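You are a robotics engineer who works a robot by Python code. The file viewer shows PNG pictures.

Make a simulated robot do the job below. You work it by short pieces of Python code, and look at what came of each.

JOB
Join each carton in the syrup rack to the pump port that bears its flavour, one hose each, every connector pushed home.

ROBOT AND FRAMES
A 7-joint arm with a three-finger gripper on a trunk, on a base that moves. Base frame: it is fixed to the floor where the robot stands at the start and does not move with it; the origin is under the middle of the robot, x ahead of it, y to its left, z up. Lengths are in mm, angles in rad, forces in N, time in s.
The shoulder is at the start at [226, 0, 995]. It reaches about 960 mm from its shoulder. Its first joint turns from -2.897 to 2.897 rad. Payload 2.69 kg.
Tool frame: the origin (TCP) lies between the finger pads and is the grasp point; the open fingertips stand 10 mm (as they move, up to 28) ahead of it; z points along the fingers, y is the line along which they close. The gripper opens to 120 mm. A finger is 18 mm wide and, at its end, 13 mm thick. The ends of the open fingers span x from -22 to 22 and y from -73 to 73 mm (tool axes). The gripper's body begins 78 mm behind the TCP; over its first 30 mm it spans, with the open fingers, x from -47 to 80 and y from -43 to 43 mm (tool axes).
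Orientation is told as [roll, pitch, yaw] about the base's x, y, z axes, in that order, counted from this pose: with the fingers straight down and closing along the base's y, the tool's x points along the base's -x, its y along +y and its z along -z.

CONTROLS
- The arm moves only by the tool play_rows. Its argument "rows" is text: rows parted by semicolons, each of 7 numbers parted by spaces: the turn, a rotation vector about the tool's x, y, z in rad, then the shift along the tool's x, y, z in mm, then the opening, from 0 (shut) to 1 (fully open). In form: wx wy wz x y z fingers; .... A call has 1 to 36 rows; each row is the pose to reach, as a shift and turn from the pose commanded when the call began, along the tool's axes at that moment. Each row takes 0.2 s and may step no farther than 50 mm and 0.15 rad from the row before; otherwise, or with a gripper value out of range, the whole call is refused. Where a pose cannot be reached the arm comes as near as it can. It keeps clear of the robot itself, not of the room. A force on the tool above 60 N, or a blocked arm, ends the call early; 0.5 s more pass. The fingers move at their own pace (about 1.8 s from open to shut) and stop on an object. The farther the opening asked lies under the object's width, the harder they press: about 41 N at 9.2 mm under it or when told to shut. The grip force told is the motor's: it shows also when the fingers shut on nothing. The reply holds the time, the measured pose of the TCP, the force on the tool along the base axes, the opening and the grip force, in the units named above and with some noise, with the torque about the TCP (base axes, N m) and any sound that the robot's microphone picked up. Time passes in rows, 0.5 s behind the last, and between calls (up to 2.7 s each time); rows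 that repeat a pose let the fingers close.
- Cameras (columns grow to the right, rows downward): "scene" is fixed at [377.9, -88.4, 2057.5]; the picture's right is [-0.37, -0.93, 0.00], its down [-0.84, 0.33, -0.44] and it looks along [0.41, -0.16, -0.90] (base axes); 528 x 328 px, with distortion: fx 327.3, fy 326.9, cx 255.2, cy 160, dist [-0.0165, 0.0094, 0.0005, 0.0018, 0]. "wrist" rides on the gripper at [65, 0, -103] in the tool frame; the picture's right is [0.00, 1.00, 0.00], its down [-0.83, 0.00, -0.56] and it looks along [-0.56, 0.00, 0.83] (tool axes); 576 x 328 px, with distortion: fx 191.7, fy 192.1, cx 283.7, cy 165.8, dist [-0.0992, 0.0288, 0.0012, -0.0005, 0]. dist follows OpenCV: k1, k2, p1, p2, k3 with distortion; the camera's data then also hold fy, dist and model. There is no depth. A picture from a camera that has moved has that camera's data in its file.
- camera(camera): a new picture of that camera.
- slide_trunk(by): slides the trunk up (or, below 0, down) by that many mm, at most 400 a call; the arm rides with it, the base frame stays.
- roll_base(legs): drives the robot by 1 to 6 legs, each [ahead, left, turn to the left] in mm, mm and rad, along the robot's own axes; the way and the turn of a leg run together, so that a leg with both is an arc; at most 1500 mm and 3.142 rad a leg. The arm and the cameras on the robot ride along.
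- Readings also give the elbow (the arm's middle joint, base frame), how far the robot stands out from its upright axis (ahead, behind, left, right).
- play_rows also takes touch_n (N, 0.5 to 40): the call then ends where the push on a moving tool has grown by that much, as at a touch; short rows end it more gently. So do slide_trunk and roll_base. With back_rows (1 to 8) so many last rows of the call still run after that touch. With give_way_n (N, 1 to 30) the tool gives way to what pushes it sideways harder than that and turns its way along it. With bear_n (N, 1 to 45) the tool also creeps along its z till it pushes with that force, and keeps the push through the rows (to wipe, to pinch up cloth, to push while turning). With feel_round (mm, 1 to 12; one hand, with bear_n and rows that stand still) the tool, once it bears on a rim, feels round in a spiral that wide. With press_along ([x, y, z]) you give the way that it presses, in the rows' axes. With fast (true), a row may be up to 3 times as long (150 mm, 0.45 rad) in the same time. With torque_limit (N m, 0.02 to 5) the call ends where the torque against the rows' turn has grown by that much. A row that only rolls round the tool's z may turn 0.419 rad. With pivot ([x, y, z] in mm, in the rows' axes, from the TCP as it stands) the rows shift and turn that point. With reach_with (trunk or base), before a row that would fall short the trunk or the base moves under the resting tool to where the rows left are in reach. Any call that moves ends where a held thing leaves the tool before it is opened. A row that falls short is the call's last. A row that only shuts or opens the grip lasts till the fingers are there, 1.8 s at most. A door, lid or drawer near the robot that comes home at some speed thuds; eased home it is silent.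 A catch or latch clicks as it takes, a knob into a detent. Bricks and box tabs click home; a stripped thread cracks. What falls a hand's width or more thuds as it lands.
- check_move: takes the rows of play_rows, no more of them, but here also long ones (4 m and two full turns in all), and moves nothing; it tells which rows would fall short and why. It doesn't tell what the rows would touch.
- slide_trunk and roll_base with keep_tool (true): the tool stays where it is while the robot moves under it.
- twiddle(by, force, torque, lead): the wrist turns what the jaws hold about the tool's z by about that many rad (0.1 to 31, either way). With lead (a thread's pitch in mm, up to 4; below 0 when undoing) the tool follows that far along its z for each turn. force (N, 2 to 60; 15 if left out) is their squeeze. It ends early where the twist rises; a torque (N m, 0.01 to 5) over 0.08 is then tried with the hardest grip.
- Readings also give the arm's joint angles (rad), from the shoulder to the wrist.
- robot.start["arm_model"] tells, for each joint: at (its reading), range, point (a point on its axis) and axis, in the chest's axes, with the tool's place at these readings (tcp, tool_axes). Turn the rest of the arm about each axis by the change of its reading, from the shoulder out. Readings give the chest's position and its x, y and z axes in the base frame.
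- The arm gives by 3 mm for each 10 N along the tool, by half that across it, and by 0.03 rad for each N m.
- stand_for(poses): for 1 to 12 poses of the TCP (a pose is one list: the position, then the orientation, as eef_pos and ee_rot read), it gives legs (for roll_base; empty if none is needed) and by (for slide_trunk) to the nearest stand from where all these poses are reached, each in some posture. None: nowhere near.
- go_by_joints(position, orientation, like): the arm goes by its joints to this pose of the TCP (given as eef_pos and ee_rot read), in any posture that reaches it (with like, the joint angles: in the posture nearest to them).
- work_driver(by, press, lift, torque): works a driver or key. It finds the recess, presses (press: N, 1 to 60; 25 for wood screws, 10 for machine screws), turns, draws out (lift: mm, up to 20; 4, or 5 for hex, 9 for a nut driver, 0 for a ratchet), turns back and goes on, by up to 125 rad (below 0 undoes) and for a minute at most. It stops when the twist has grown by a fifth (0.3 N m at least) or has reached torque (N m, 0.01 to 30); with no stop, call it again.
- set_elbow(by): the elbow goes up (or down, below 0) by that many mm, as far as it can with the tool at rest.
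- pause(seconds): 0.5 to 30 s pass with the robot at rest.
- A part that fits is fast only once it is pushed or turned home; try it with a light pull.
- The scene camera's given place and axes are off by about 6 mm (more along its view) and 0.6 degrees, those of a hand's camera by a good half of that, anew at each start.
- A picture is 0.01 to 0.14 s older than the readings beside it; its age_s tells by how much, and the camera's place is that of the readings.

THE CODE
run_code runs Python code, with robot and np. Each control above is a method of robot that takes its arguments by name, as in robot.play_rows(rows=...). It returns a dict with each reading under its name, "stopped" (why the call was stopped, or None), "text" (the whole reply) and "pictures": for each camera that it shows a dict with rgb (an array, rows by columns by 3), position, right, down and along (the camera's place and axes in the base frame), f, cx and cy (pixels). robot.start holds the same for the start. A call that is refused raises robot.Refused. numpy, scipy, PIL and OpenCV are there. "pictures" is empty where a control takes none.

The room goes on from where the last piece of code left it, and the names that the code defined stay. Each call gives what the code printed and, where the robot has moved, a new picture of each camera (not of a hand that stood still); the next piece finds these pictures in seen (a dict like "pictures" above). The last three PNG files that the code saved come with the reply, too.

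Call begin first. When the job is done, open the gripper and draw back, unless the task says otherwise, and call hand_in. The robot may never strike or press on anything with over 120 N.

Request:
begin()

```text
The code runs in /workdir/runs/start0.
t: 0.0
eef_pos: [508.4, 142.6, 1000.9]
ee_rot: [0.0, 0.001, 0.001]
force: [0.0, -0.4, 0.7]
torque: [-0.01, 0.0, 0.0]
finger_gap: 120.0
grasp_force: 0.2
joint angles: [-1.583, 1.775, 0.939, 2.175, 1.011, 1.941, 2.375]
elbow: [251.8, 351.2, 1086.9]
trunk travel left (down, up): [-572.0, 41.0]
robot x, y, heading: [2.4, 1.2, -0.003]
stands out: [559.0, 306.0, 422.0, 306.0]
chest position: [126.6, 0.6, 995.1]
chest axes: [[1.0, 0.0, 0.0], [0.0, 1.0, 0.0], [0.0, 0.0, 1.0]]
at 0 s; pictures: scene, wrist
```

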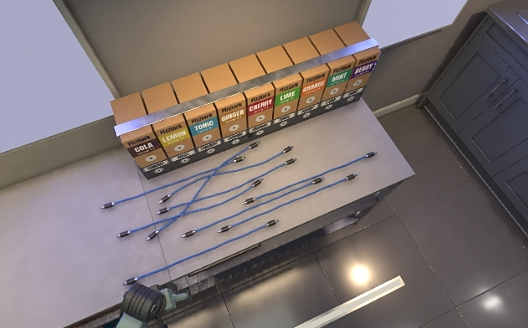

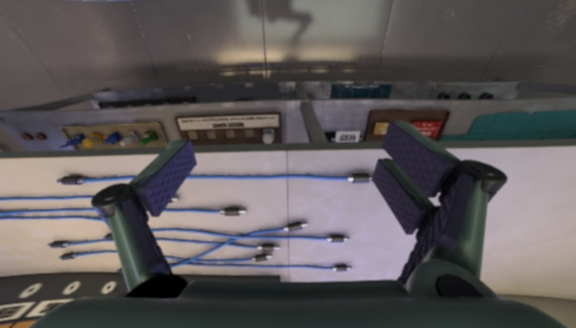

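```python
import numpy as np, cv2
from PIL import Image
s=robot.start
print({k:v for k,v in s.items() if k not in('pictures',)})
for k,p in s['pictures'].items():
    print(k,{a:b for a,b in p.items() if a!='rgb'})
im=s['pictures']['scene']['rgb']
Image.fromarray(im).crop((90,10,420,300)).resize((1650,1450),Image.LANCZOS).save('a.png')
Image.fromarray(s['pictures']['wrist']['rgb']).resize((1728,984),Image.LANCZOS).save('b.png')
```

```text
{'stopped': None, 'text': 't: 0.0\neef_pos: [508.4, 142.6, 1000.9]\nee_rot: [0.0, 0.001, 0.001]\nforce: [0.0, -0.4, 0.7]\ntorque: [-0.01, 0.0, 0.0]\nfinger_gap: 120.0\ngrasp_force: 0.2\njoint angles: [-1.583, 1.775, 0.939, 2.175, 1.011, 1.941, 2.375]\nelbow: [251.8, 351.2, 1086.9]\ntrunk travel left (down, up): [-572.0, 41.0]\nrobot x, y, heading: [2.4, 1.2, -0.003]\nstands out: [559.0, 306.0, 422.0, 306.0]\nchest position: [126.6, 0.6, 995.1]\nchest axes: [[1.0, 0.0, 0.0], [0.0, 1.0, 0.0], [0.0, 0.0, 1.0]]', 't': 0.0, 'eef_pos': [508.4, 142.6, 1000.9], 'ee_rot': [0.0, 0.001, 0.001], 'force': [0.0, -0.4, 0.7], 'torque': [-0.01, 0.0, 0.0], 'finger_gap': 120.0, 'grasp_force': 0.2, 'joint angles': [-1.583, 1.775, 0.939, 2.175, 1.011, 1.941, 2.375], 'elbow': [251.8, 351.2, 1086.9], 'trunk travel left (down, up)': [-572.0, 41.0], 'robot x, y, heading': [2.4, 1.2, -0.003], 'stands out': [559.0, 306.0, 422.0, 306.0], 'chest position': [126.6, 0.6, 995.1], 'chest axes': [[1.0, 0.0, 0.0], [0.0, 1.0, 0.0], [0.0, 0.0, 1.0]], 'arm_model': {'at': [-1.58354, 1.7743, 0.93899, 2.17503, 1.01124, 1.94028, 2.37592], 'range': [[-2.86234, 2.86234], [-1.15192, 2.16421], [-2.56563, 2.56563], [0.03491, 2.56563], [-2.86234, 2.86234], [-2.00713, 2.00713], [-3.00197, 3.00197]], 'point': [[100.0, 0.0, 100.0], [100.0, 0.0, 0.0], [98.7, 105.8, 21.8], [124.1, 348.7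, 93.1], [217.3, 300.5, 152.2], [381.9, 142.3, 240.6], [381.9, 142.3, 170.6]], 'axis': [[0.0, 0.0, -1.0], [0.9999, 0.0127, 0.0], [-0.0124, 0.9793, 0.202], [0.5885, 0.1705, -0.7903], [0.6723, -0.6462, 0.3612], [0.693, 0.7209, -0.0001], [0.0, -0.0002, -1.0]], 'slides': [False, False, False, False, False, False, False], 'tcp': [381.9, 142.3, 5.2], 'tool_axes': [[-1.0, -0.0001, 0.0], [-0.0001, 1.0, -0.0002], [0.0, -0.0002, -1.0]]}}
scene {'position': array([ 377.9,  -88.4, 2057.5]), 'right': array([-0.3654, -0.9309,  0.    ]), 'down': array([-0.8369,  0.3285, -0.4377]), 'along': array([ 0.4074, -0.1599, -0.8991]), 'f': 327.3, 'cx': 255.2, 'cy': 160.0, 'fy': 326.9, 'dist': array([-0.0165,  0.0094,  0.0005,  0.0018,  0.    ]), 'model': 'radial', 'age_s': 0.098}
wrist {'position': array([ 443.3,  142.9, 1102.8]), 'right': array([-0.0054,  1.    , -0.0012]), 'down': array([0.8314, 0.0051, 0.5557]), 'along': array([ 0.5558,  0.002 , -0.8314]), 'f': 191.7, 'cx': 283.7, 'cy': 165.8, 'fy': 192.1, 'dist': array([-0.0992,  0.0288,  0.0012, -0.0005,  0.    ]), 'model': 'radial', 'age_s': 0.102}
at 0 s; pictures: a.png, b.png
```

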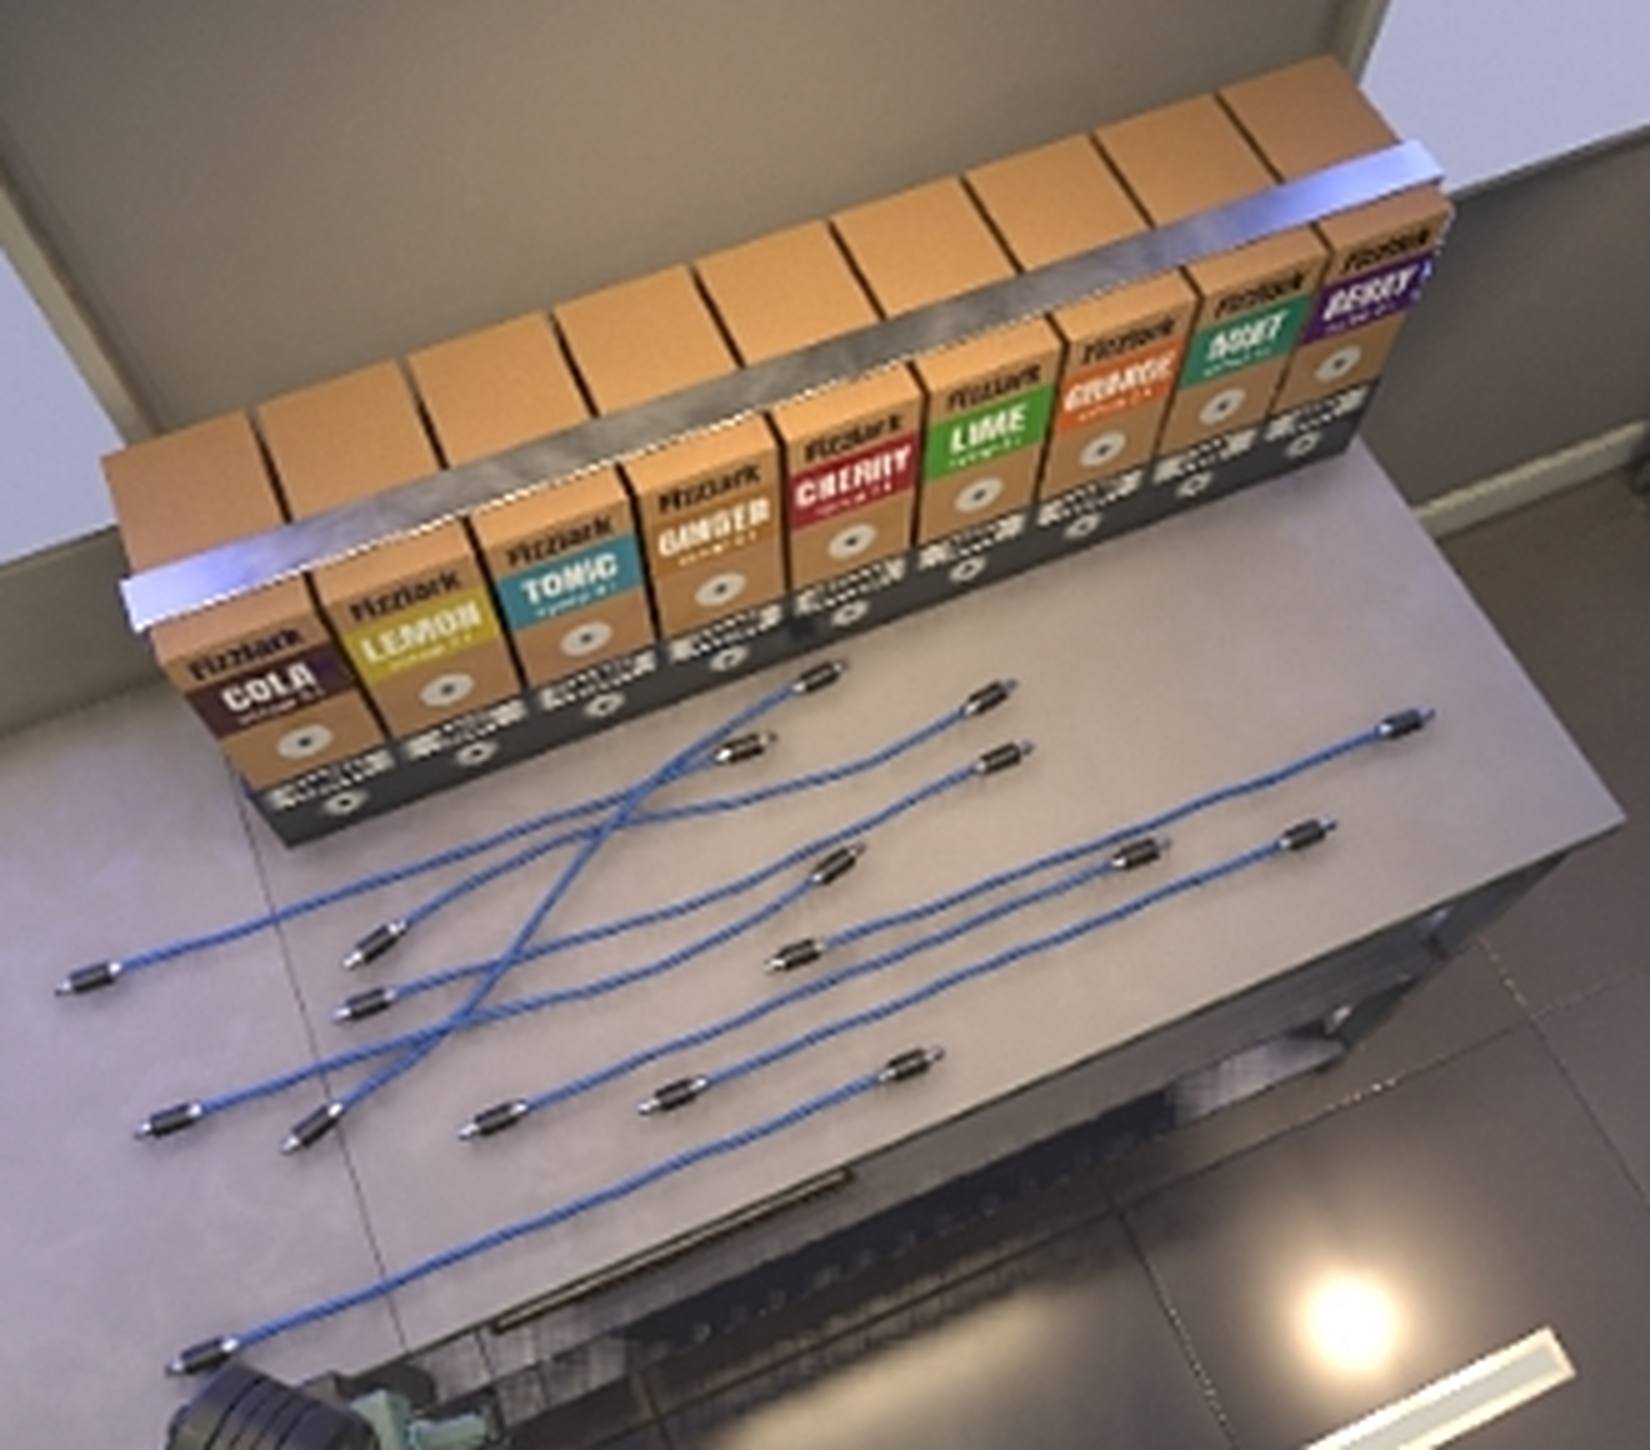

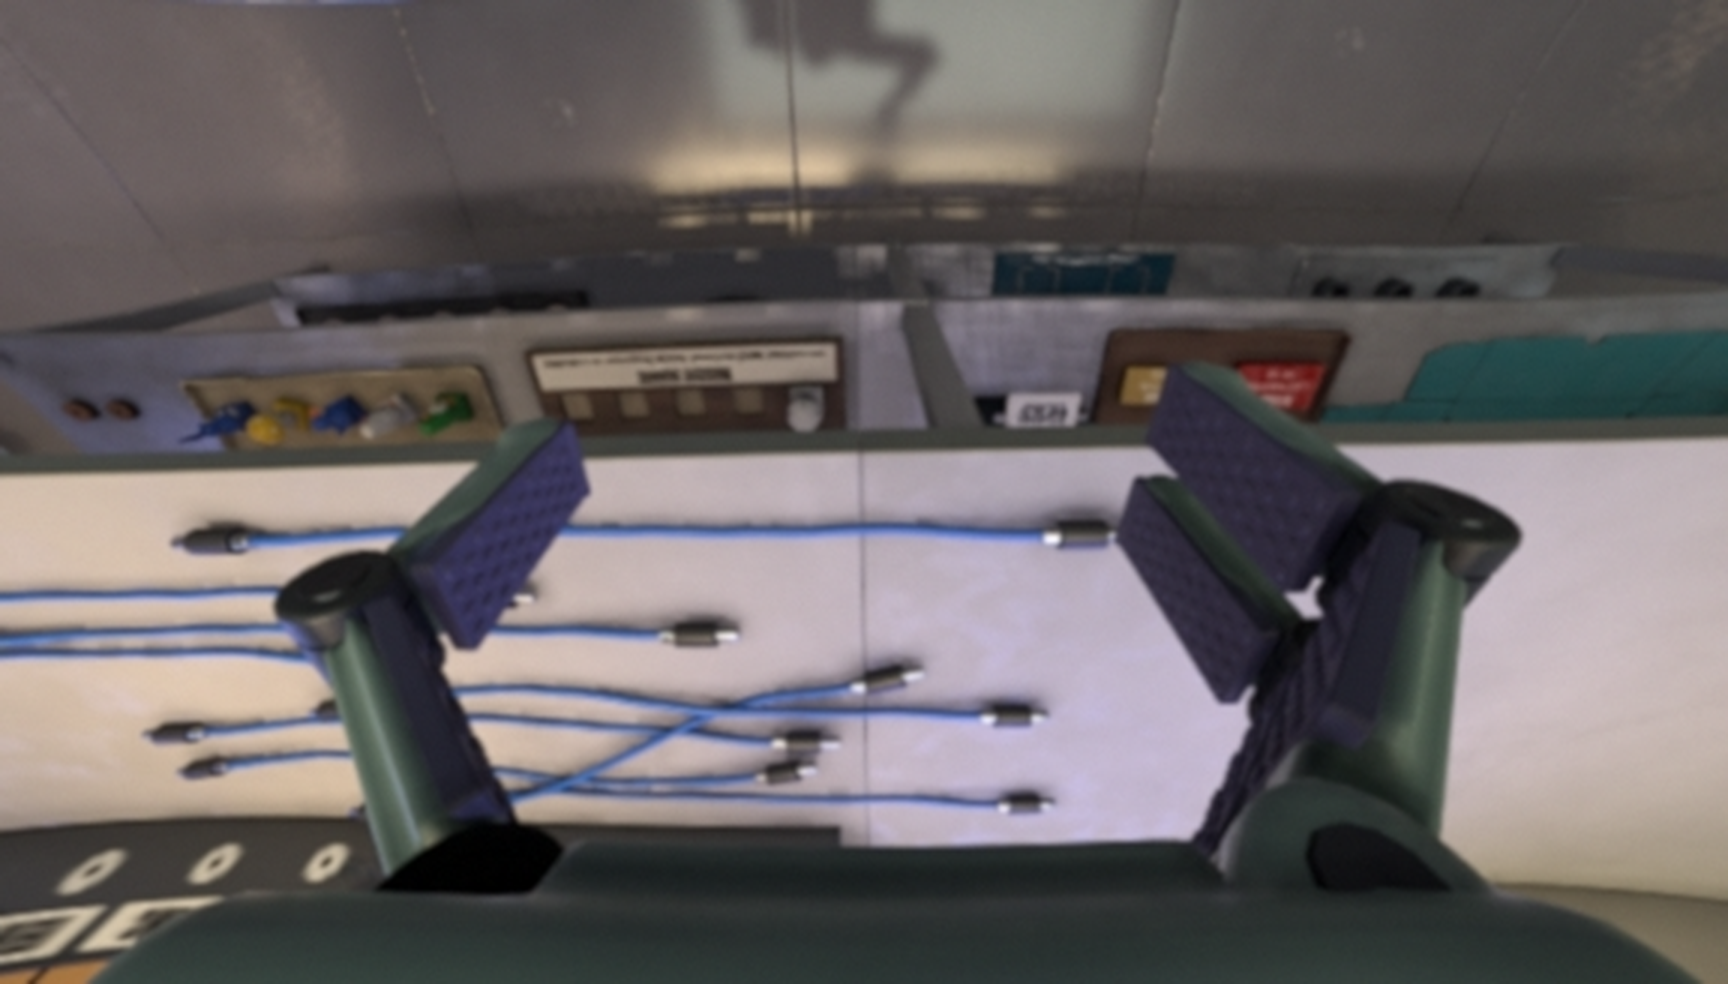

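```python
from scipy.spatial.transform import Rotation as Rot
def K_(p): return np.array([[p['f'],0,p['cx']],[0,p.get('fy',p['f']),p['cy']],[0,0,1.]])
def Rc_(p): return np.array([p['right'],p['down'],p['along']]).T
def ray(p,u,v):
    x=cv2.undistortPointsIter(np.array([[[u,v]]],float),K_(p),np.array(p['dist'],float),None,None,(3,100,1e-9))[0,0]
    d=Rc_(p)@np.array([x[0],x[1],1]); return np.array(p['position'],float),d/np.linalg.norm(d)
def proj(p,P):
    P=np.atleast_2d(np.array(P,float)); c=(P-p['position'])@Rc_(p)
    o=cv2.projectPoints(c,np.zeros(3),np.zeros(3),K_(p),np.array(p['dist'],float))[0][:,0]
    return o if len(o)>1 else o[0]
def onplane(p,u,v,ax,val):
    o,d=ray(p,u,v); return o+d*(val-o[ax])/d[ax]
def tri(obs):
    A=np.zeros((3,3));b=np.zeros(3);rs=[]
    for p,u,v in obs:
        o,d=ray(p,u,v);M=np.eye(3)-np.outer(d,d);A+=M;b+=M@o;rs.append((o,M))
    X=np.linalg.solve(A,b);return X,[round(float(np.linalg.norm(M@(X-o))),1) for o,M in rs]
np.set_printoptions(precision=3,suppress=True,linewidth=160)
S0=s['pictures']['scene'];W0=s['pictures']['wrist']
A=lambda x,y:(S0,(x+.5)/5-.5+90,(y+.5)/5-.5+10)
B=lambda x,y:(W0,(x+.5)/3-.5,(y+.5)/3-.5)
for a,b in [((205,1355),(1083,533)),((910,1063),(213,540)),((493,1118),(700,634)),((168,1120),(1013,715)),((88,977),(1022,803)),((345,801),(325,862)),((476,752),(216,862)),((603,704),(95,871)),((290,848),(838,828))]:
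    print(tri([A(*a),B(*b)]))
```

```text
(array([652.217, 282.604, 827.396]), [2.0, 2.0])
(array([ 660.771, -268.946,  834.005]), [3.6, 3.6])
(array([740.446,  39.954, 828.473]), [1.0, 1.0])
(array([828.623, 270.658, 829.743]), [0.1, 0.1])
(array([963.506, 304.799, 830.546]), [1.6, 1.6])
(array([ 805.916,  -28.812, 1047.836]), [124.3, 124.3])
(array([ 820.505, -105.744, 1034.737]), [115.0, 115.0])
(array([ 836.018, -187.791, 1022.884]), [106.3, 106.3])
(array([1014.3  ,  132.478,  827.668]), [0.6, 0.6])
at 0 s; pictures: none, as the robot has not moved
```

```python
for a in [(345,801),(476,752),(603,704),(728,658),(849,612),(967,569),(1082,526),(1193,485),(1302,445)]:
    print(onplane(*A(*a),0,1014))
print()
for a in [(304,741),(447,689),(586,638),(720,589),(851,541),(979,495),(1102,450),(1222,406),(1338,364)]:
    print(onplane(*A(*a),0,1014))
for b in [(325,862),(216,862),(95,871)]: print(onplane(*B(*b),0,1014))
print('top',onplane(*A(160,665),0,1014),onplane(*A(1452,215),0,1014))
for a in [(290,848),(1345,455),(1622,820),(410,1350),(1355,440)]: print(onplane(*A(*a),2,820))
for b in [(860,450),(100,468),(1700,440)]: print(onplane(*B(*b),2,820))
ends=[((88,977),(742,747)),((375,945),(990,695)),((365,1005),(1000,758)),((168,1120),(835,865)),((313,1128),(818,678)),((795,955),(1403,722)),((493,1118),(1138,853)),((673,1095),(1305,835)),((205,1355),(910,1063))]
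for a,b in ends:
    pa,pb=onplane(*A(*a),2,829),onplane(*A(*b),2,829);print(pa,pb,np.linalg.norm(pa-pb))
```

```text
[1014.      74.396  874.363]
[1014.     -35.14   881.127]
[1014.    -143.04   888.661]
[1014.    -250.632  894.274]
[1014.    -356.533  902.252]
[1014.    -461.503  907.221]
[1014.    -565.397  914.   ]
[1014.    -667.442  919.893]
[1014.    -769.462  925.409]

[1014.      75.8    982.963]
[1014.     -34.347  988.618]
[1014.    -143.444  994.947]
[1014.    -250.419 1001.033]
[1014.    -356.851 1007.329]
[1014.    -462.807 1012.434]
[1014.    -566.437 1018.646]
[1014.    -669.313 1025.035]
[1014.    -770.743 1030.633]
[1014.    -357.401  875.667]
[1014.    -461.28   875.976]
[1014.    -561.819  878.606]
top [1014.     127.489 1132.345] [1014.    -818.018 1174.253]
[1018.417  134.427  820.   ]
[1048.736 -864.404  820.   ]
[ 641.26  -895.466  820.   ]
[604.455 144.697 820.   ]
[1060.345 -881.494  820.   ]
[599.759 147.835 820.   ]
[ 611.567 -322.696  820.   ]
[586.682 643.727 820.   ]
[964.127 306.968 829.   ] [ 965.179 -241.62   829.   ] 548.5889806106208
[907.383  89.108 829.   ] [ 934.478 -454.622  829.   ] 544.405015757656
[862.296 108.849 829.   ] [ 877.023 -438.246  829.   ] 547.2926996529594
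[828.905 270.764 829.   ] [ 837.893 -275.002  829.   ] 545.8397024558614
[783.009 169.612 829.   ] [1003.171 -324.635  829.   ] 541.0648318153976
[ 778.383 -217.623  829.   ] [ 783.846 -768.172  829.   ] 550.5756145671264
[740.898  40.792 829.   ] [ 757.968 -507.388  829.   ] 548.4456771882973
[708.015 -91.573 829.   ] [ 722.524 -641.091  829.   ] 549.7090905980109
[652.489 280.233 829.   ] [ 665.329 -268.446  829.   ] 548.8295926949388
at 0 s; pictures: none, as the robot has not moved
```

```python
R0=np.diag([-1.,1,-1])
def RM(rpy): return Rot.from_euler('xyz',rpy).as_matrix()@R0
def RPY(R): return Rot.from_matrix(R@R0.T).as_euler('xyz')
ST={'last':s,'g':1.0}
def upd(r): ST['last']=r; return r
def pose(r=None):
    r=r or ST['last']; return np.array(r['eef_pos'],float),RM(r['ee_rot'])
def brief(r=None):
    r=r or ST['last']
    print('t',r['t'],'pos',r['eef_pos'],'rot',r['ee_rot'],'F',r['force'],'gap',r['finger_gap'],r['grasp_force'],'stop',r['stopped'],{k:v for k,v in r.items() if 'sound' in k or 'heard' in k})
def mkrows(wps,g,step=40,astep=0.12,p0=None,Ra=None):
    if p0 is None: p0,Ra=pose()
    rows=[];pc,Rc=p0,Ra
    for p,R in wps:
        p=np.array(p,float); R=Rc if R is None else R
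        rv=Rot.from_matrix(Rc.T@R).as_rotvec()
        n=max(1,int(np.ceil(max(np.linalg.norm(p-pc)/step,np.linalg.norm(rv)/astep))))
        for i in range(1,n+1):
            pi=pc+(p-pc)*i/n;Ri=Rc@Rot.from_rotvec(rv*i/n).as_matrix()
            rows.append(np.r_[Rot.from_matrix(Ra.T@Ri).as_rotvec(),Ra.T@(pi-p0),g])
        pc,Rc=p,R
    return rows
def txt(rows): return ';'.join(' '.join('%.4f'%x for x in r) for r in rows)
def go(wps,g=None,step=40,astep=0.12,hold=0,**kw):
    if g is None: g=ST['g']
    ST['g']=g
    rows=mkrows(wps,g,step,astep); rows+= [rows[-1]]*hold
    assert len(rows)<=36,len(rows)
    return upd(robot.play_rows(rows=txt(rows),**kw))
def cam(n='wrist'):
    r=robot.camera(camera=n); return r['pictures'][n]
def show(p,name,sc=3,box=None,flip=False):
    im=Image.fromarray(p['rgb'])
    if box: im=im.crop(box)
    im=im.resize((int(im.width*sc),int(im.height*sc)),Image.BICUBIC)
    if flip: im=im.rotate(180)
    im.save(name)
print(robot.check_move(rows=txt(mkrows([((780,-100,1000),RM([0,-0.6,0.028]))],1)))['text'])
r=go([((780,-100,1000),RM([0,-0.6,0.028]))],1.0)
print(r['text']); print(r.keys())
w=cam();show(w,'a.png',3,flip=True)
```

```text
every row is in reach
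t: 2.5
eef_pos: [778.2, -100.6, 1001.1]
ee_rot: [-0.003, -0.6, 0.033]
force: [0.1, -0.5, 0.0]
torque: [0.0, 0.01, 0.02]
finger_gap: 120.0
grasp_force: 0.1
joint angles: [-0.777, 1.888, 1.257, 1.901, 1.724, 1.536, 1.941]
elbow: [492.6, 212.9, 1117.0]
joints allow a turn about the tool's z of: [1.047, -5.061]
trunk travel left (down, up): [-572.0, 41.0]
robot x, y, heading: [2.4, 1.2, -0.003]
stands out: [800.0, 306.0, 306.0, 306.0]
chest position: [126.5, 0.7, 995.6]
chest axes: [[1.0, 0.0001, 0.0001], [-0.0001, 1.0, -0.0001], [-0.0001, 0.0001, 1.0]]
dict_keys(['stopped', 'text', 't', 'eef_pos', 'ee_rot', 'force', 'torque', 'finger_gap', 'grasp_force', 'joint angles', 'elbow', "joints allow a turn about the tool's z of", 'trunk travel left (down, up)', 'robot x, y, heading', 'stands out', 'chest position', 'chest axes', 'pictures'])
at 2 s; pictures: scene, wrist, a.png
```

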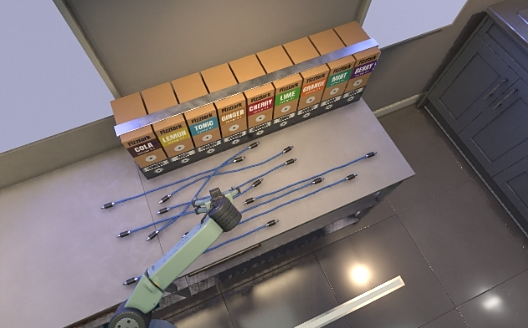

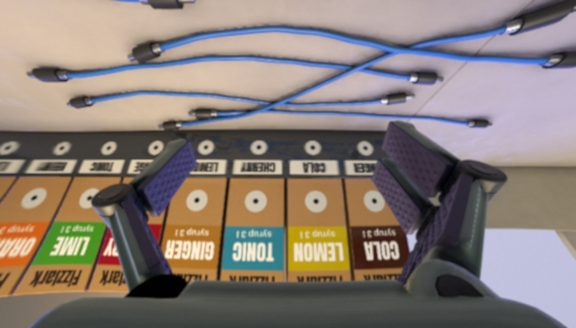

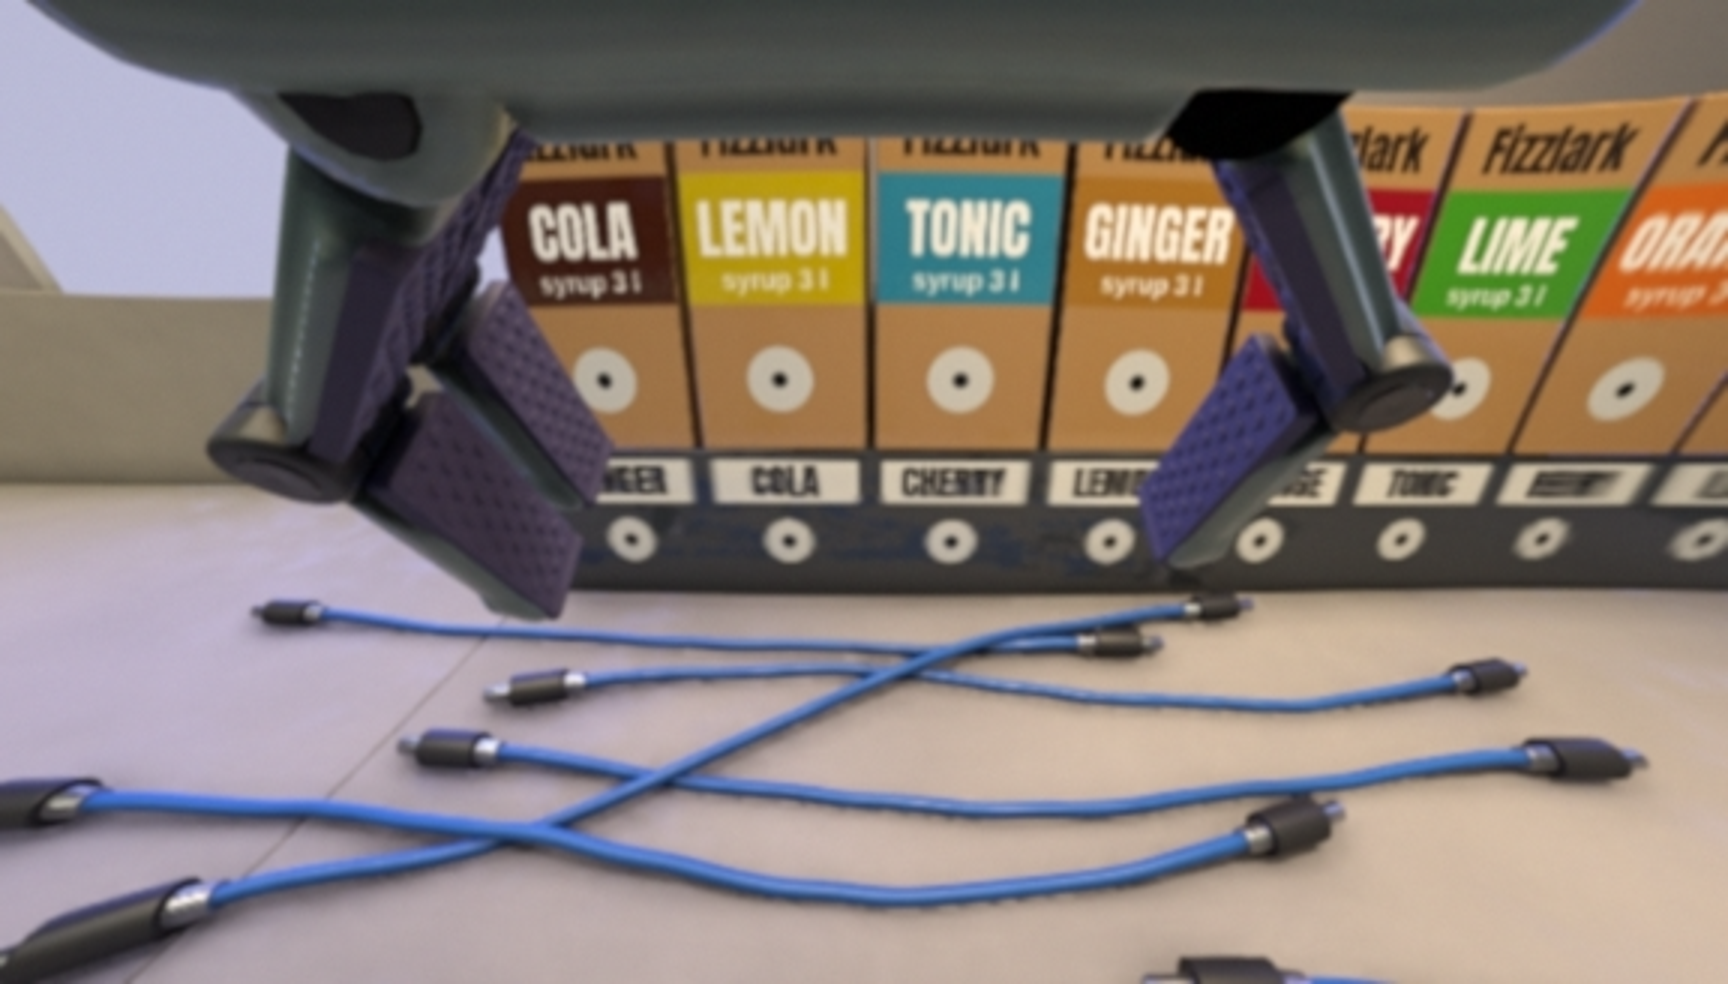

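```python
VIEWS=[]
def snap(n=1):
    r=robot.camera(camera='wrist'); p=dict(r['pictures']['wrist'])
    if 'eef_pos' in r: upd(r)
    p['tool']=pose(); p['r']={k:v for k,v in ST['last'].items() if k!='pictures'}
    return p
w=snap();VIEWS.append(w); print(robot.camera(camera='wrist')['text'])
r=upd(robot.roll_base(legs=[[80,-350,0]])); print(r['text'])
w=snap();VIEWS.append(w);show(w,'a.png',3,flip=True)
r=go([((860,-690,990),RM([0,-0.6,0.028]))]); print(r['text'])
w=snap();VIEWS.append(w);show(w,'b.png',3,flip=True)
```

```text
taken
t: 5.8
eef_pos: [859.6, -448.2, 1000.7]
ee_rot: [-0.008, -0.601, 0.033]
force: [-0.2, 0.4, 0.8]
torque: [-0.01, 0.02, 0.02]
finger_gap: 120.0
grasp_force: 0.1
joint angles: [-0.778, 1.887, 1.257, 1.902, 1.73, 1.532, 1.939]
elbow: [573.6, -134.9, 1119.3]
trunk travel left (down, up): [-572.0, 41.0]
robot x, y, heading: [83.7, -347.6, -0.002]
stands out: [800.0, 306.0, 306.0, 306.0]
chest position: [207.1, -348.6, 994.8]
chest axes: [[1.0, 0.0001, 0.0], [-0.0001, 1.0, -0.0003], [0.0, 0.0003, 1.0]]
t: 7.8
eef_pos: [858.5, -690.0, 989.4]
ee_rot: [0.0, -0.599, 0.032]
force: [-0.7, 0.2, 0.3]
torque: [0.04, 0.0, -0.02]
finger_gap: 120.0
grasp_force: 0.0
joint angles: [-0.112, 1.96, 1.487, 1.499, 1.78, 1.593, 1.723]
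elbow: [640.0, -348.7, 1137.7]
joints allow a turn about the tool's z of: [1.222, -4.887]
trunk travel left (down, up): [-572.0, 41.0]
robot x, y, heading: [83.8, -347.9, -0.002]
stands out: [799.0, 306.0, 306.0, 424.0]
chest position: [207.2, -348.9, 994.3]
chest axes: [[1.0, 0.0001, 0.0], [-0.0001, 1.0, -0.0003], [0.0, 0.0003, 1.0]]
at 8 s; pictures: scene, wrist, a.png, b.png
```

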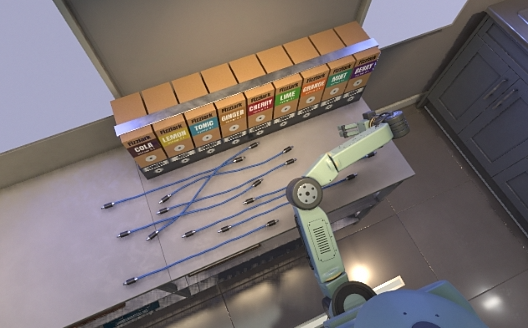

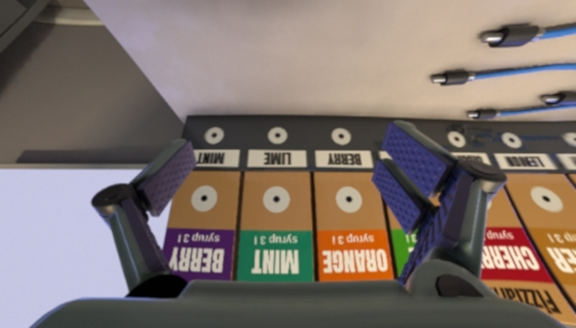

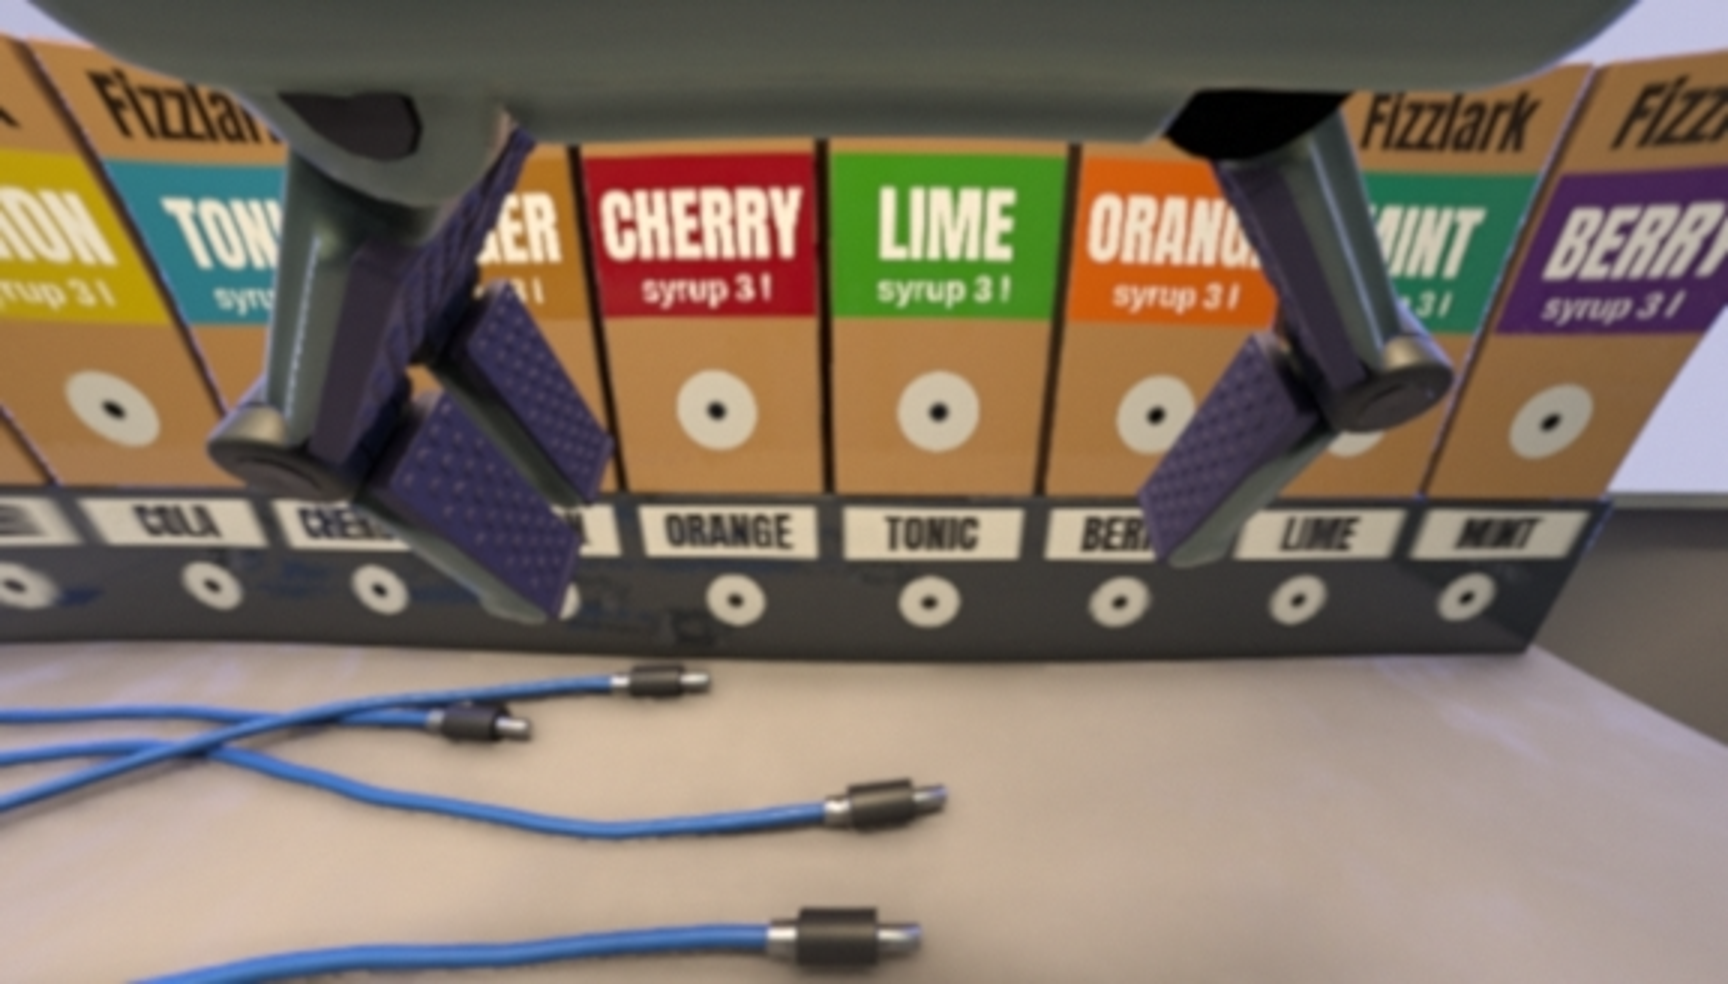

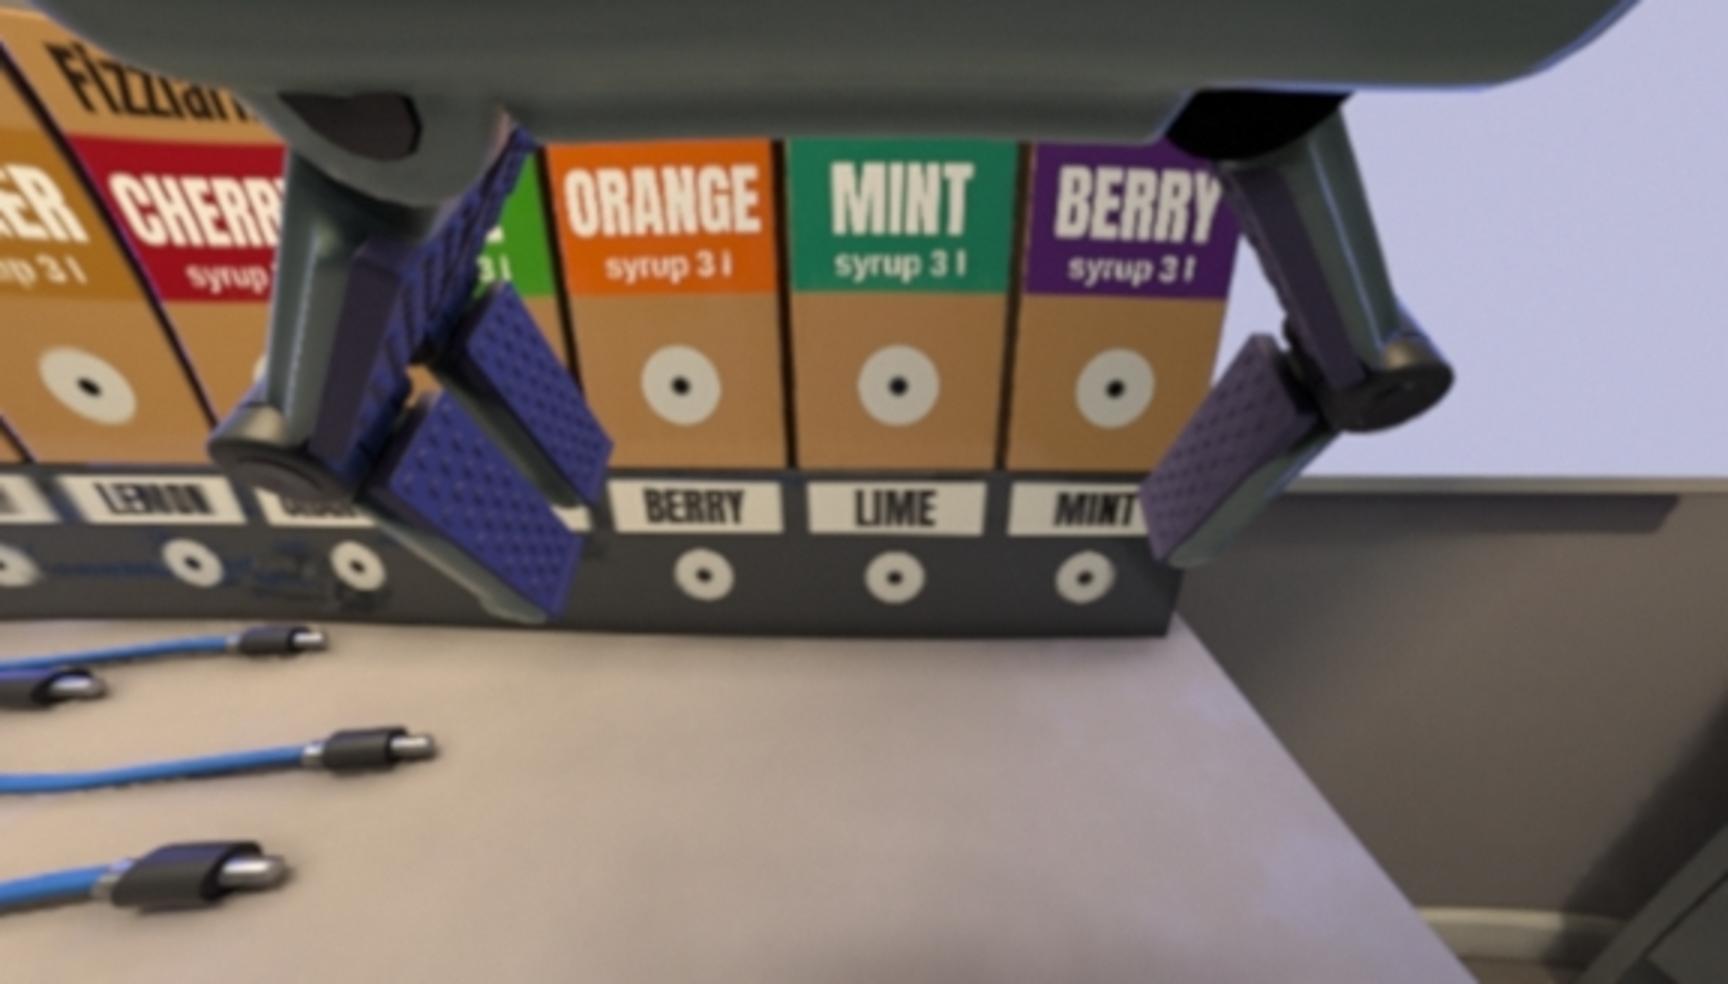

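```python
def Rz_(a): return Rot.from_rotvec([0,0,a]).as_matrix()
plan=[((900,-600,930),RM([0,-0.7,0.4]),1),((900,-520,1000),RM([0,-0.8,-0.4]),1),((880,-450,960),RM([0,-0.35,0.03]),1),
((900,-400,1040),RM([0,-0.9,0.03])@Rz_(-0.7),1),((900,-330,960),RM([0,-0.7,0.03])@Rz_(0.7),1),((930,-250,910),RM([0,-0.6,0.03]),1),((900,-140,960),RM([0,-0.5,0.5]),1),((930,-30,990),RM([0,-0.6,0.03]),1)]
for p,R,g in plan:
    r=go([(p,R)],g,hold=2); brief()
    VIEWS.append(snap())
r=go([((880,-200,980),RM([0,-0.6,0.03]))],0.15,hold=8);brief()
w=snap();show(w,'a.png',3,flip=True); WN=w
ims=[v['rgb'][::-1,::-1] for v in VIEWS[3:11]]
Image.fromarray(np.vstack([np.hstack(ims[i:i+2]) for i in range(0,8,2)])).save('b.png')
```

```text
t 9.2 pos [904.0, -601.3, 929.4] rot [0.004, -0.704, 0.398] F [0.0, -0.3, 0.9] gap 120.0 0.0 stop None {}
t 11.0 pos [899.5, -522.1, 1001.0] rot [0.001, -0.801, -0.403] F [0.1, -1.4, 0.5] gap 120.0 0.0 stop None {}
t 12.7 pos [877.8, -447.6, 960.5] rot [-0.002, -0.345, 0.028] F [-0.4, -0.4, -0.4] gap 120.0 0.0 stop None {}
t 14.9 pos [901.0, -399.9, 1038.8] rot [-0.691, -0.64, 0.972] F [-0.1, -0.8, -0.3] gap 120.0 0.1 stop None {}
t 17.8 pos [898.6, -329.8, 960.7] rot [0.501, -0.507, -0.802] F [-0.2, 0.8, 0.0] gap 120.0 0.0 stop None {}
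t 19.6 pos [930.6, -249.9, 909.8] rot [-0.005, -0.599, 0.028] F [-0.2, 1.2, 0.2] gap 120.0 0.0 stop None {}
t 21.0 pos [900.9, -140.8, 960.7] rot [-0.003, -0.502, 0.506] F [-0.4, -0.6, 0.2] gap 120.0 0.1 stop None {}
t 22.6 pos [930.1, -27.3, 989.3] rot [-0.001, -0.6, 0.028] F [-0.8, -0.4, 0.6] gap 120.0 0.0 stop None {}
t 25.2 pos [880.4, -204.0, 979.8] rot [-0.001, -0.601, 0.033] F [-0.1, -0.2, -0.2] gap 18.2 0.1 stop None {}
at 25 s; pictures: scene, wrist, a.png, b.png
```

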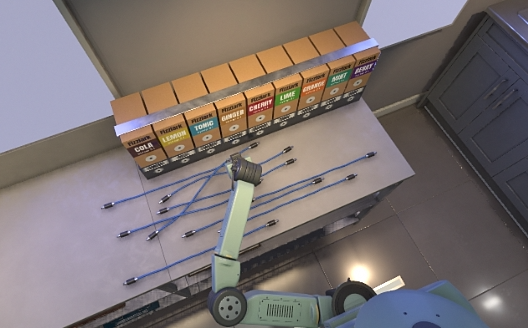

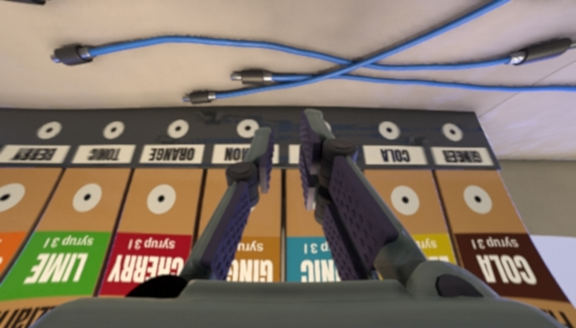

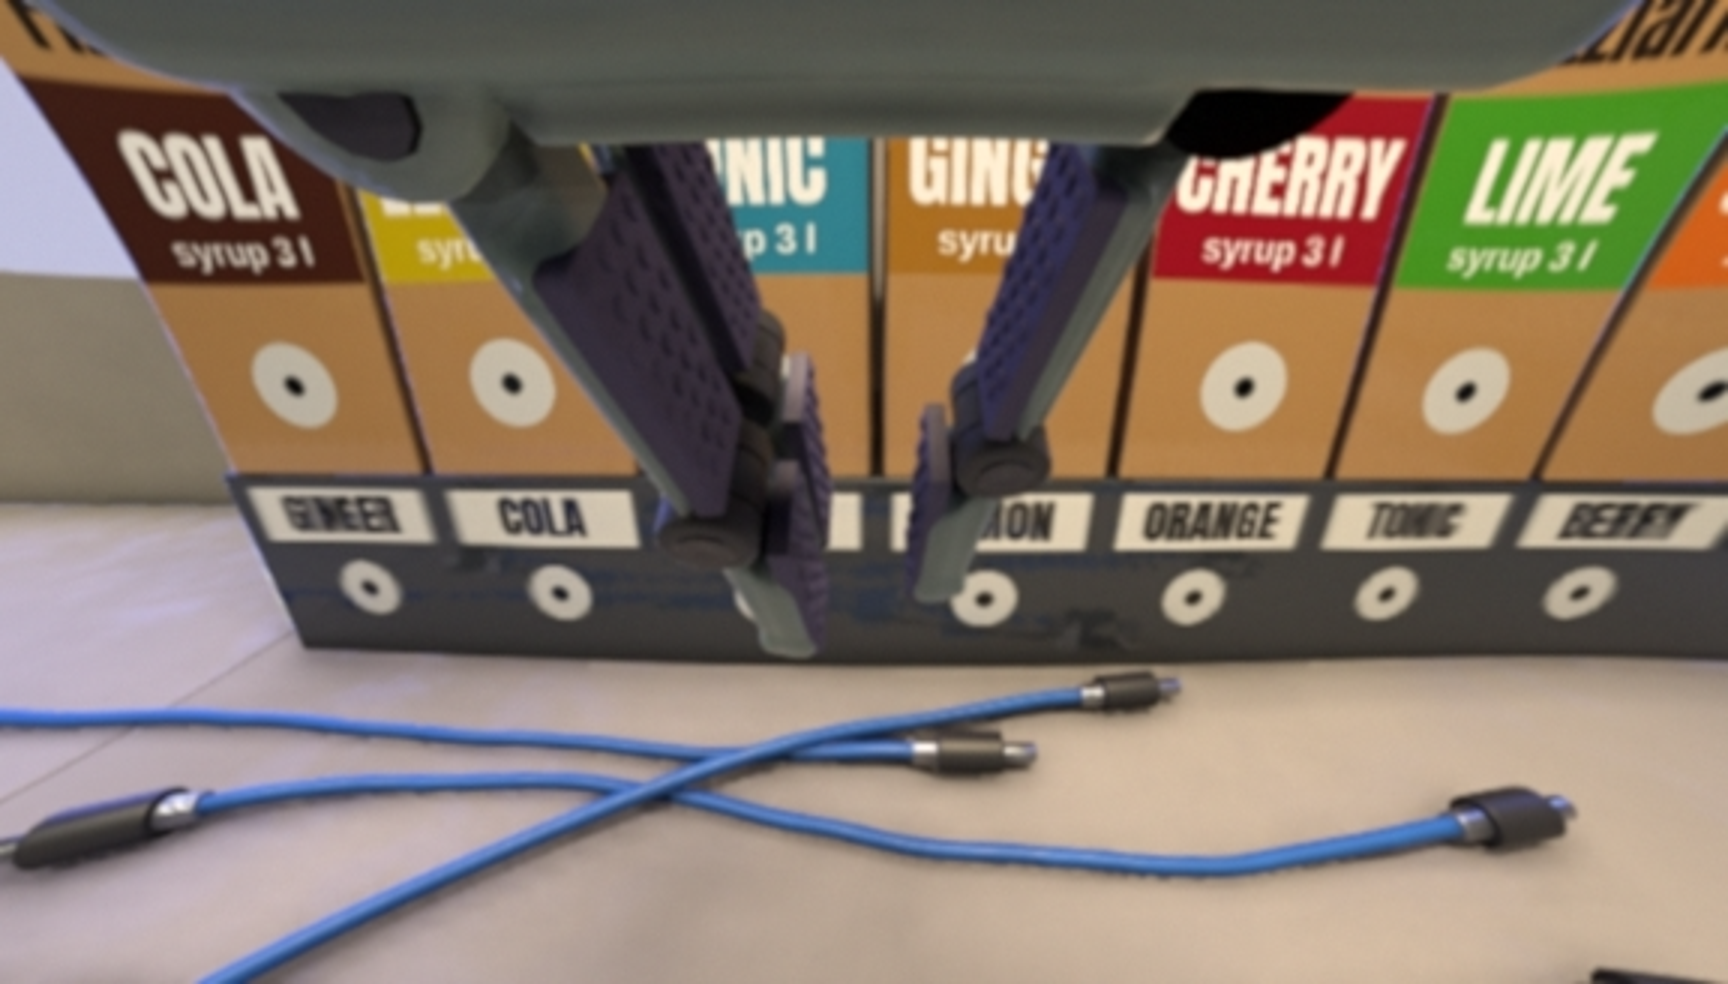

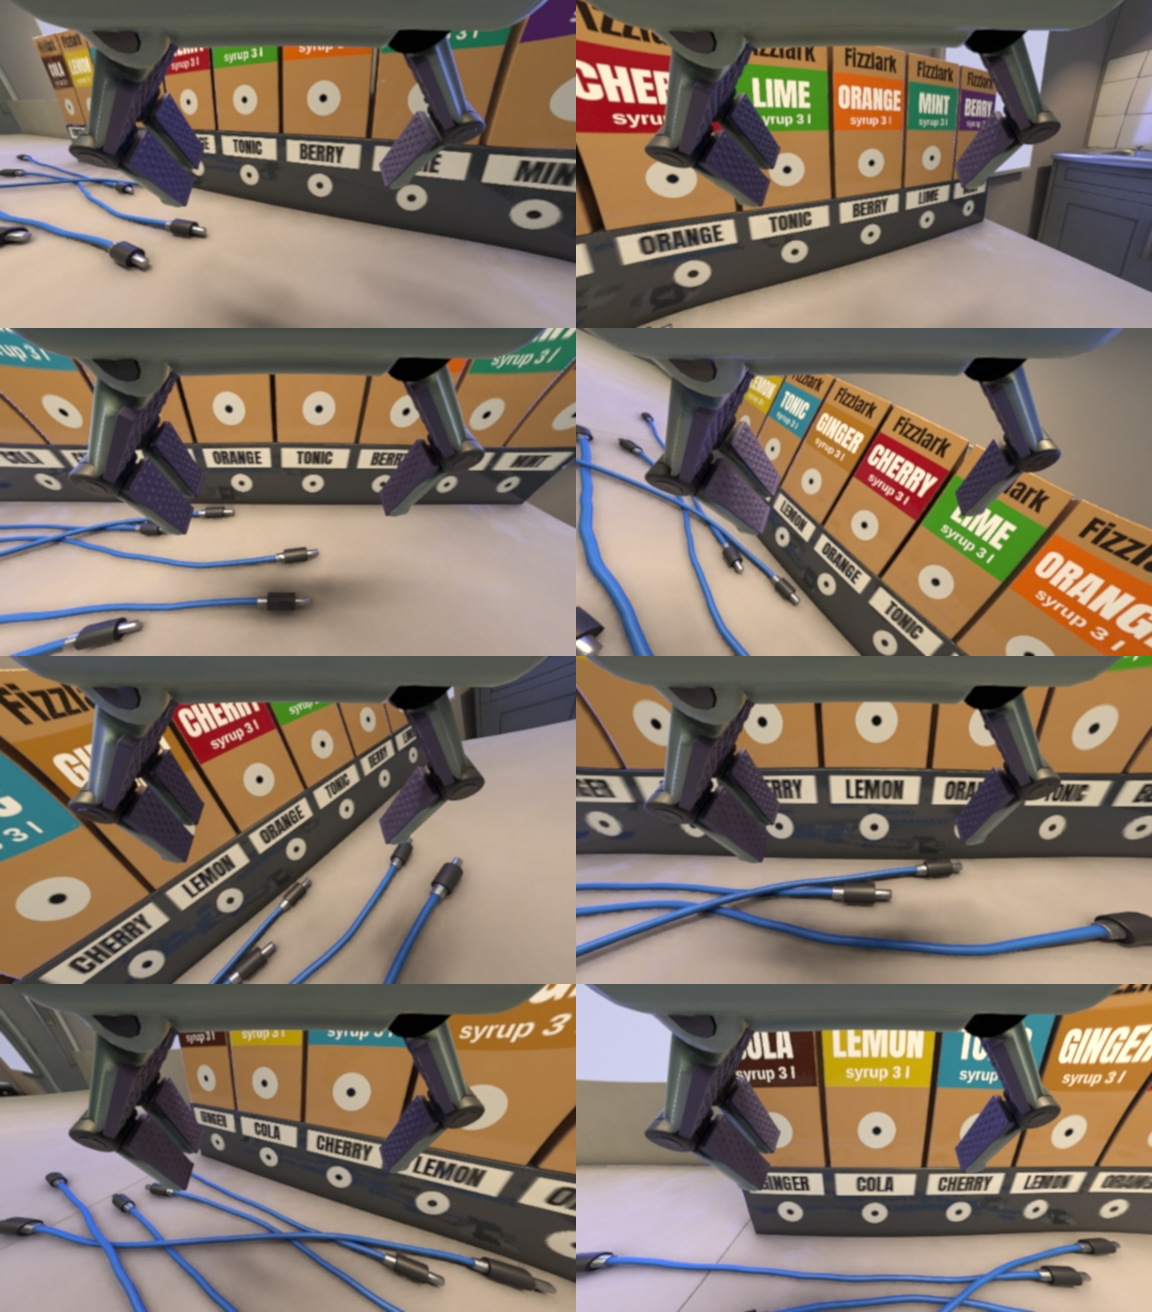

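```python
for i in range(5):
    p=cam(); print(p['position'],p['right'],p['along'])
for i in range(4):
    r=upd(robot.pause(seconds=0.5)); print(r['eef_pos'],r['ee_rot'],r['joint angles'],r['chest position'],r['robot x, y, heading'])
p=cam();print(p['position'],p['right'],p['along'])
from scipy import ndimage as ndi
def find_discs(p):
    im=p['rgb'].astype(float); g=im.min(2); out=[]
    lum=im.mean(2)
    m=(g>135)&(im.max(2)-g<45)
    lab,n=ndi.label(m)
    for i,sl in enumerate(ndi.find_objects(lab)):
        mm=lab[sl]==i+1
        if mm.sum()<60 or mm.sum()>6000: continue
        f=ndi.binary_fill_holes(mm); h=f&~mm
        hl,hn=ndi.label(h)
        if hn!=1: continue
        ys,xs=np.nonzero(f); C=np.cov(np.c_[xs,ys].T); area=4*np.pi*np.sqrt(np.linalg.det(C))
        if abs(area/f.sum()-1)>0.015: continue
        hd=ndi.binary_dilation(h,iterations=1)
        L=lum[sl]; wv=np.clip(np.median(L[mm])-L-10,0,None)*hd
        cy,cx=ndi.center_of_mass(wv)
        if np.hypot(cx-xs.mean(),cy-ys.mean())>0.15*np.sqrt(f.sum()/np.pi)+0.5: continue
        out.append((cx+sl[1].start,cy+sl[0].start,f.sum()))
    return out
for v in VIEWS+[WN]:
    ds=find_discs(v)
    print(len(ds))
v=VIEWS[1];v2=VIEWS[2]
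print(tri([(v,575-((1549+.5)/3-.5),327-((421+.5)/3-.5)),(v2,575-((1115+.5)/3-.5),327-((388+.5)/3-.5))]))
print(tri([(v,575-((1466+.5)/3-.5),327-((598+.5)/3-.5)),(v2,575-((1084+.5)/3-.5),327-((577+.5)/3-.5))]))
```

```text
[ 768.9 -207.9 1028.5] [-0.037  0.999 -0.003] [ 0.928  0.033 -0.371]
[ 768.9 -207.9 1028.5] [-0.037  0.999 -0.003] [ 0.928  0.033 -0.371]
[ 768.9 -207.9 1028.5] [-0.037  0.999 -0.003] [ 0.928  0.033 -0.371]
[ 768.9 -207.9 1028.5] [-0.037  0.999 -0.003] [ 0.928  0.033 -0.371]
[ 768.9 -207.9 1028.5] [-0.037  0.999 -0.003] [ 0.928  0.033 -0.371]
[880.4, -204.0, 979.8] [-0.001, -0.601, 0.033] [-1.272, 1.843, 1.312, 1.831, 1.606, 1.264, 2.461] [207.5, -348.5, 996.2] [83.8, -347.9, -0.002]
[880.4, -204.0, 979.8] [-0.001, -0.601, 0.033] [-1.272, 1.843, 1.312, 1.831, 1.606, 1.264, 2.461] [207.5, -348.5, 996.2] [83.8, -347.9, -0.002]
[880.4, -204.0, 979.8] [-0.001, -0.601, 0.033] [-1.272, 1.843, 1.312, 1.831, 1.606, 1.264, 2.461] [207.5, -348.5, 996.2] [83.8, -347.9, -0.002]
[880.4, -204.0, 979.8] [-0.001, -0.601, 0.033] [-1.272, 1.843, 1.312, 1.831, 1.606, 1.264, 2.461] [207.5, -348.5, 996.2] [83.8, -347.9, -0.002]
[ 768.9 -207.9 1028.5] [-0.037  0.999 -0.003] [ 0.928  0.033 -0.371]
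13
11
7
7
7
9
7
9
6
7
7
10
(array([1039.098, -806.638,  976.558]), [0.5, 0.5])
(array([1037.443, -805.416,  865.503]), [0.4, 0.4])
at 27 s; pictures: scene, wrist
```

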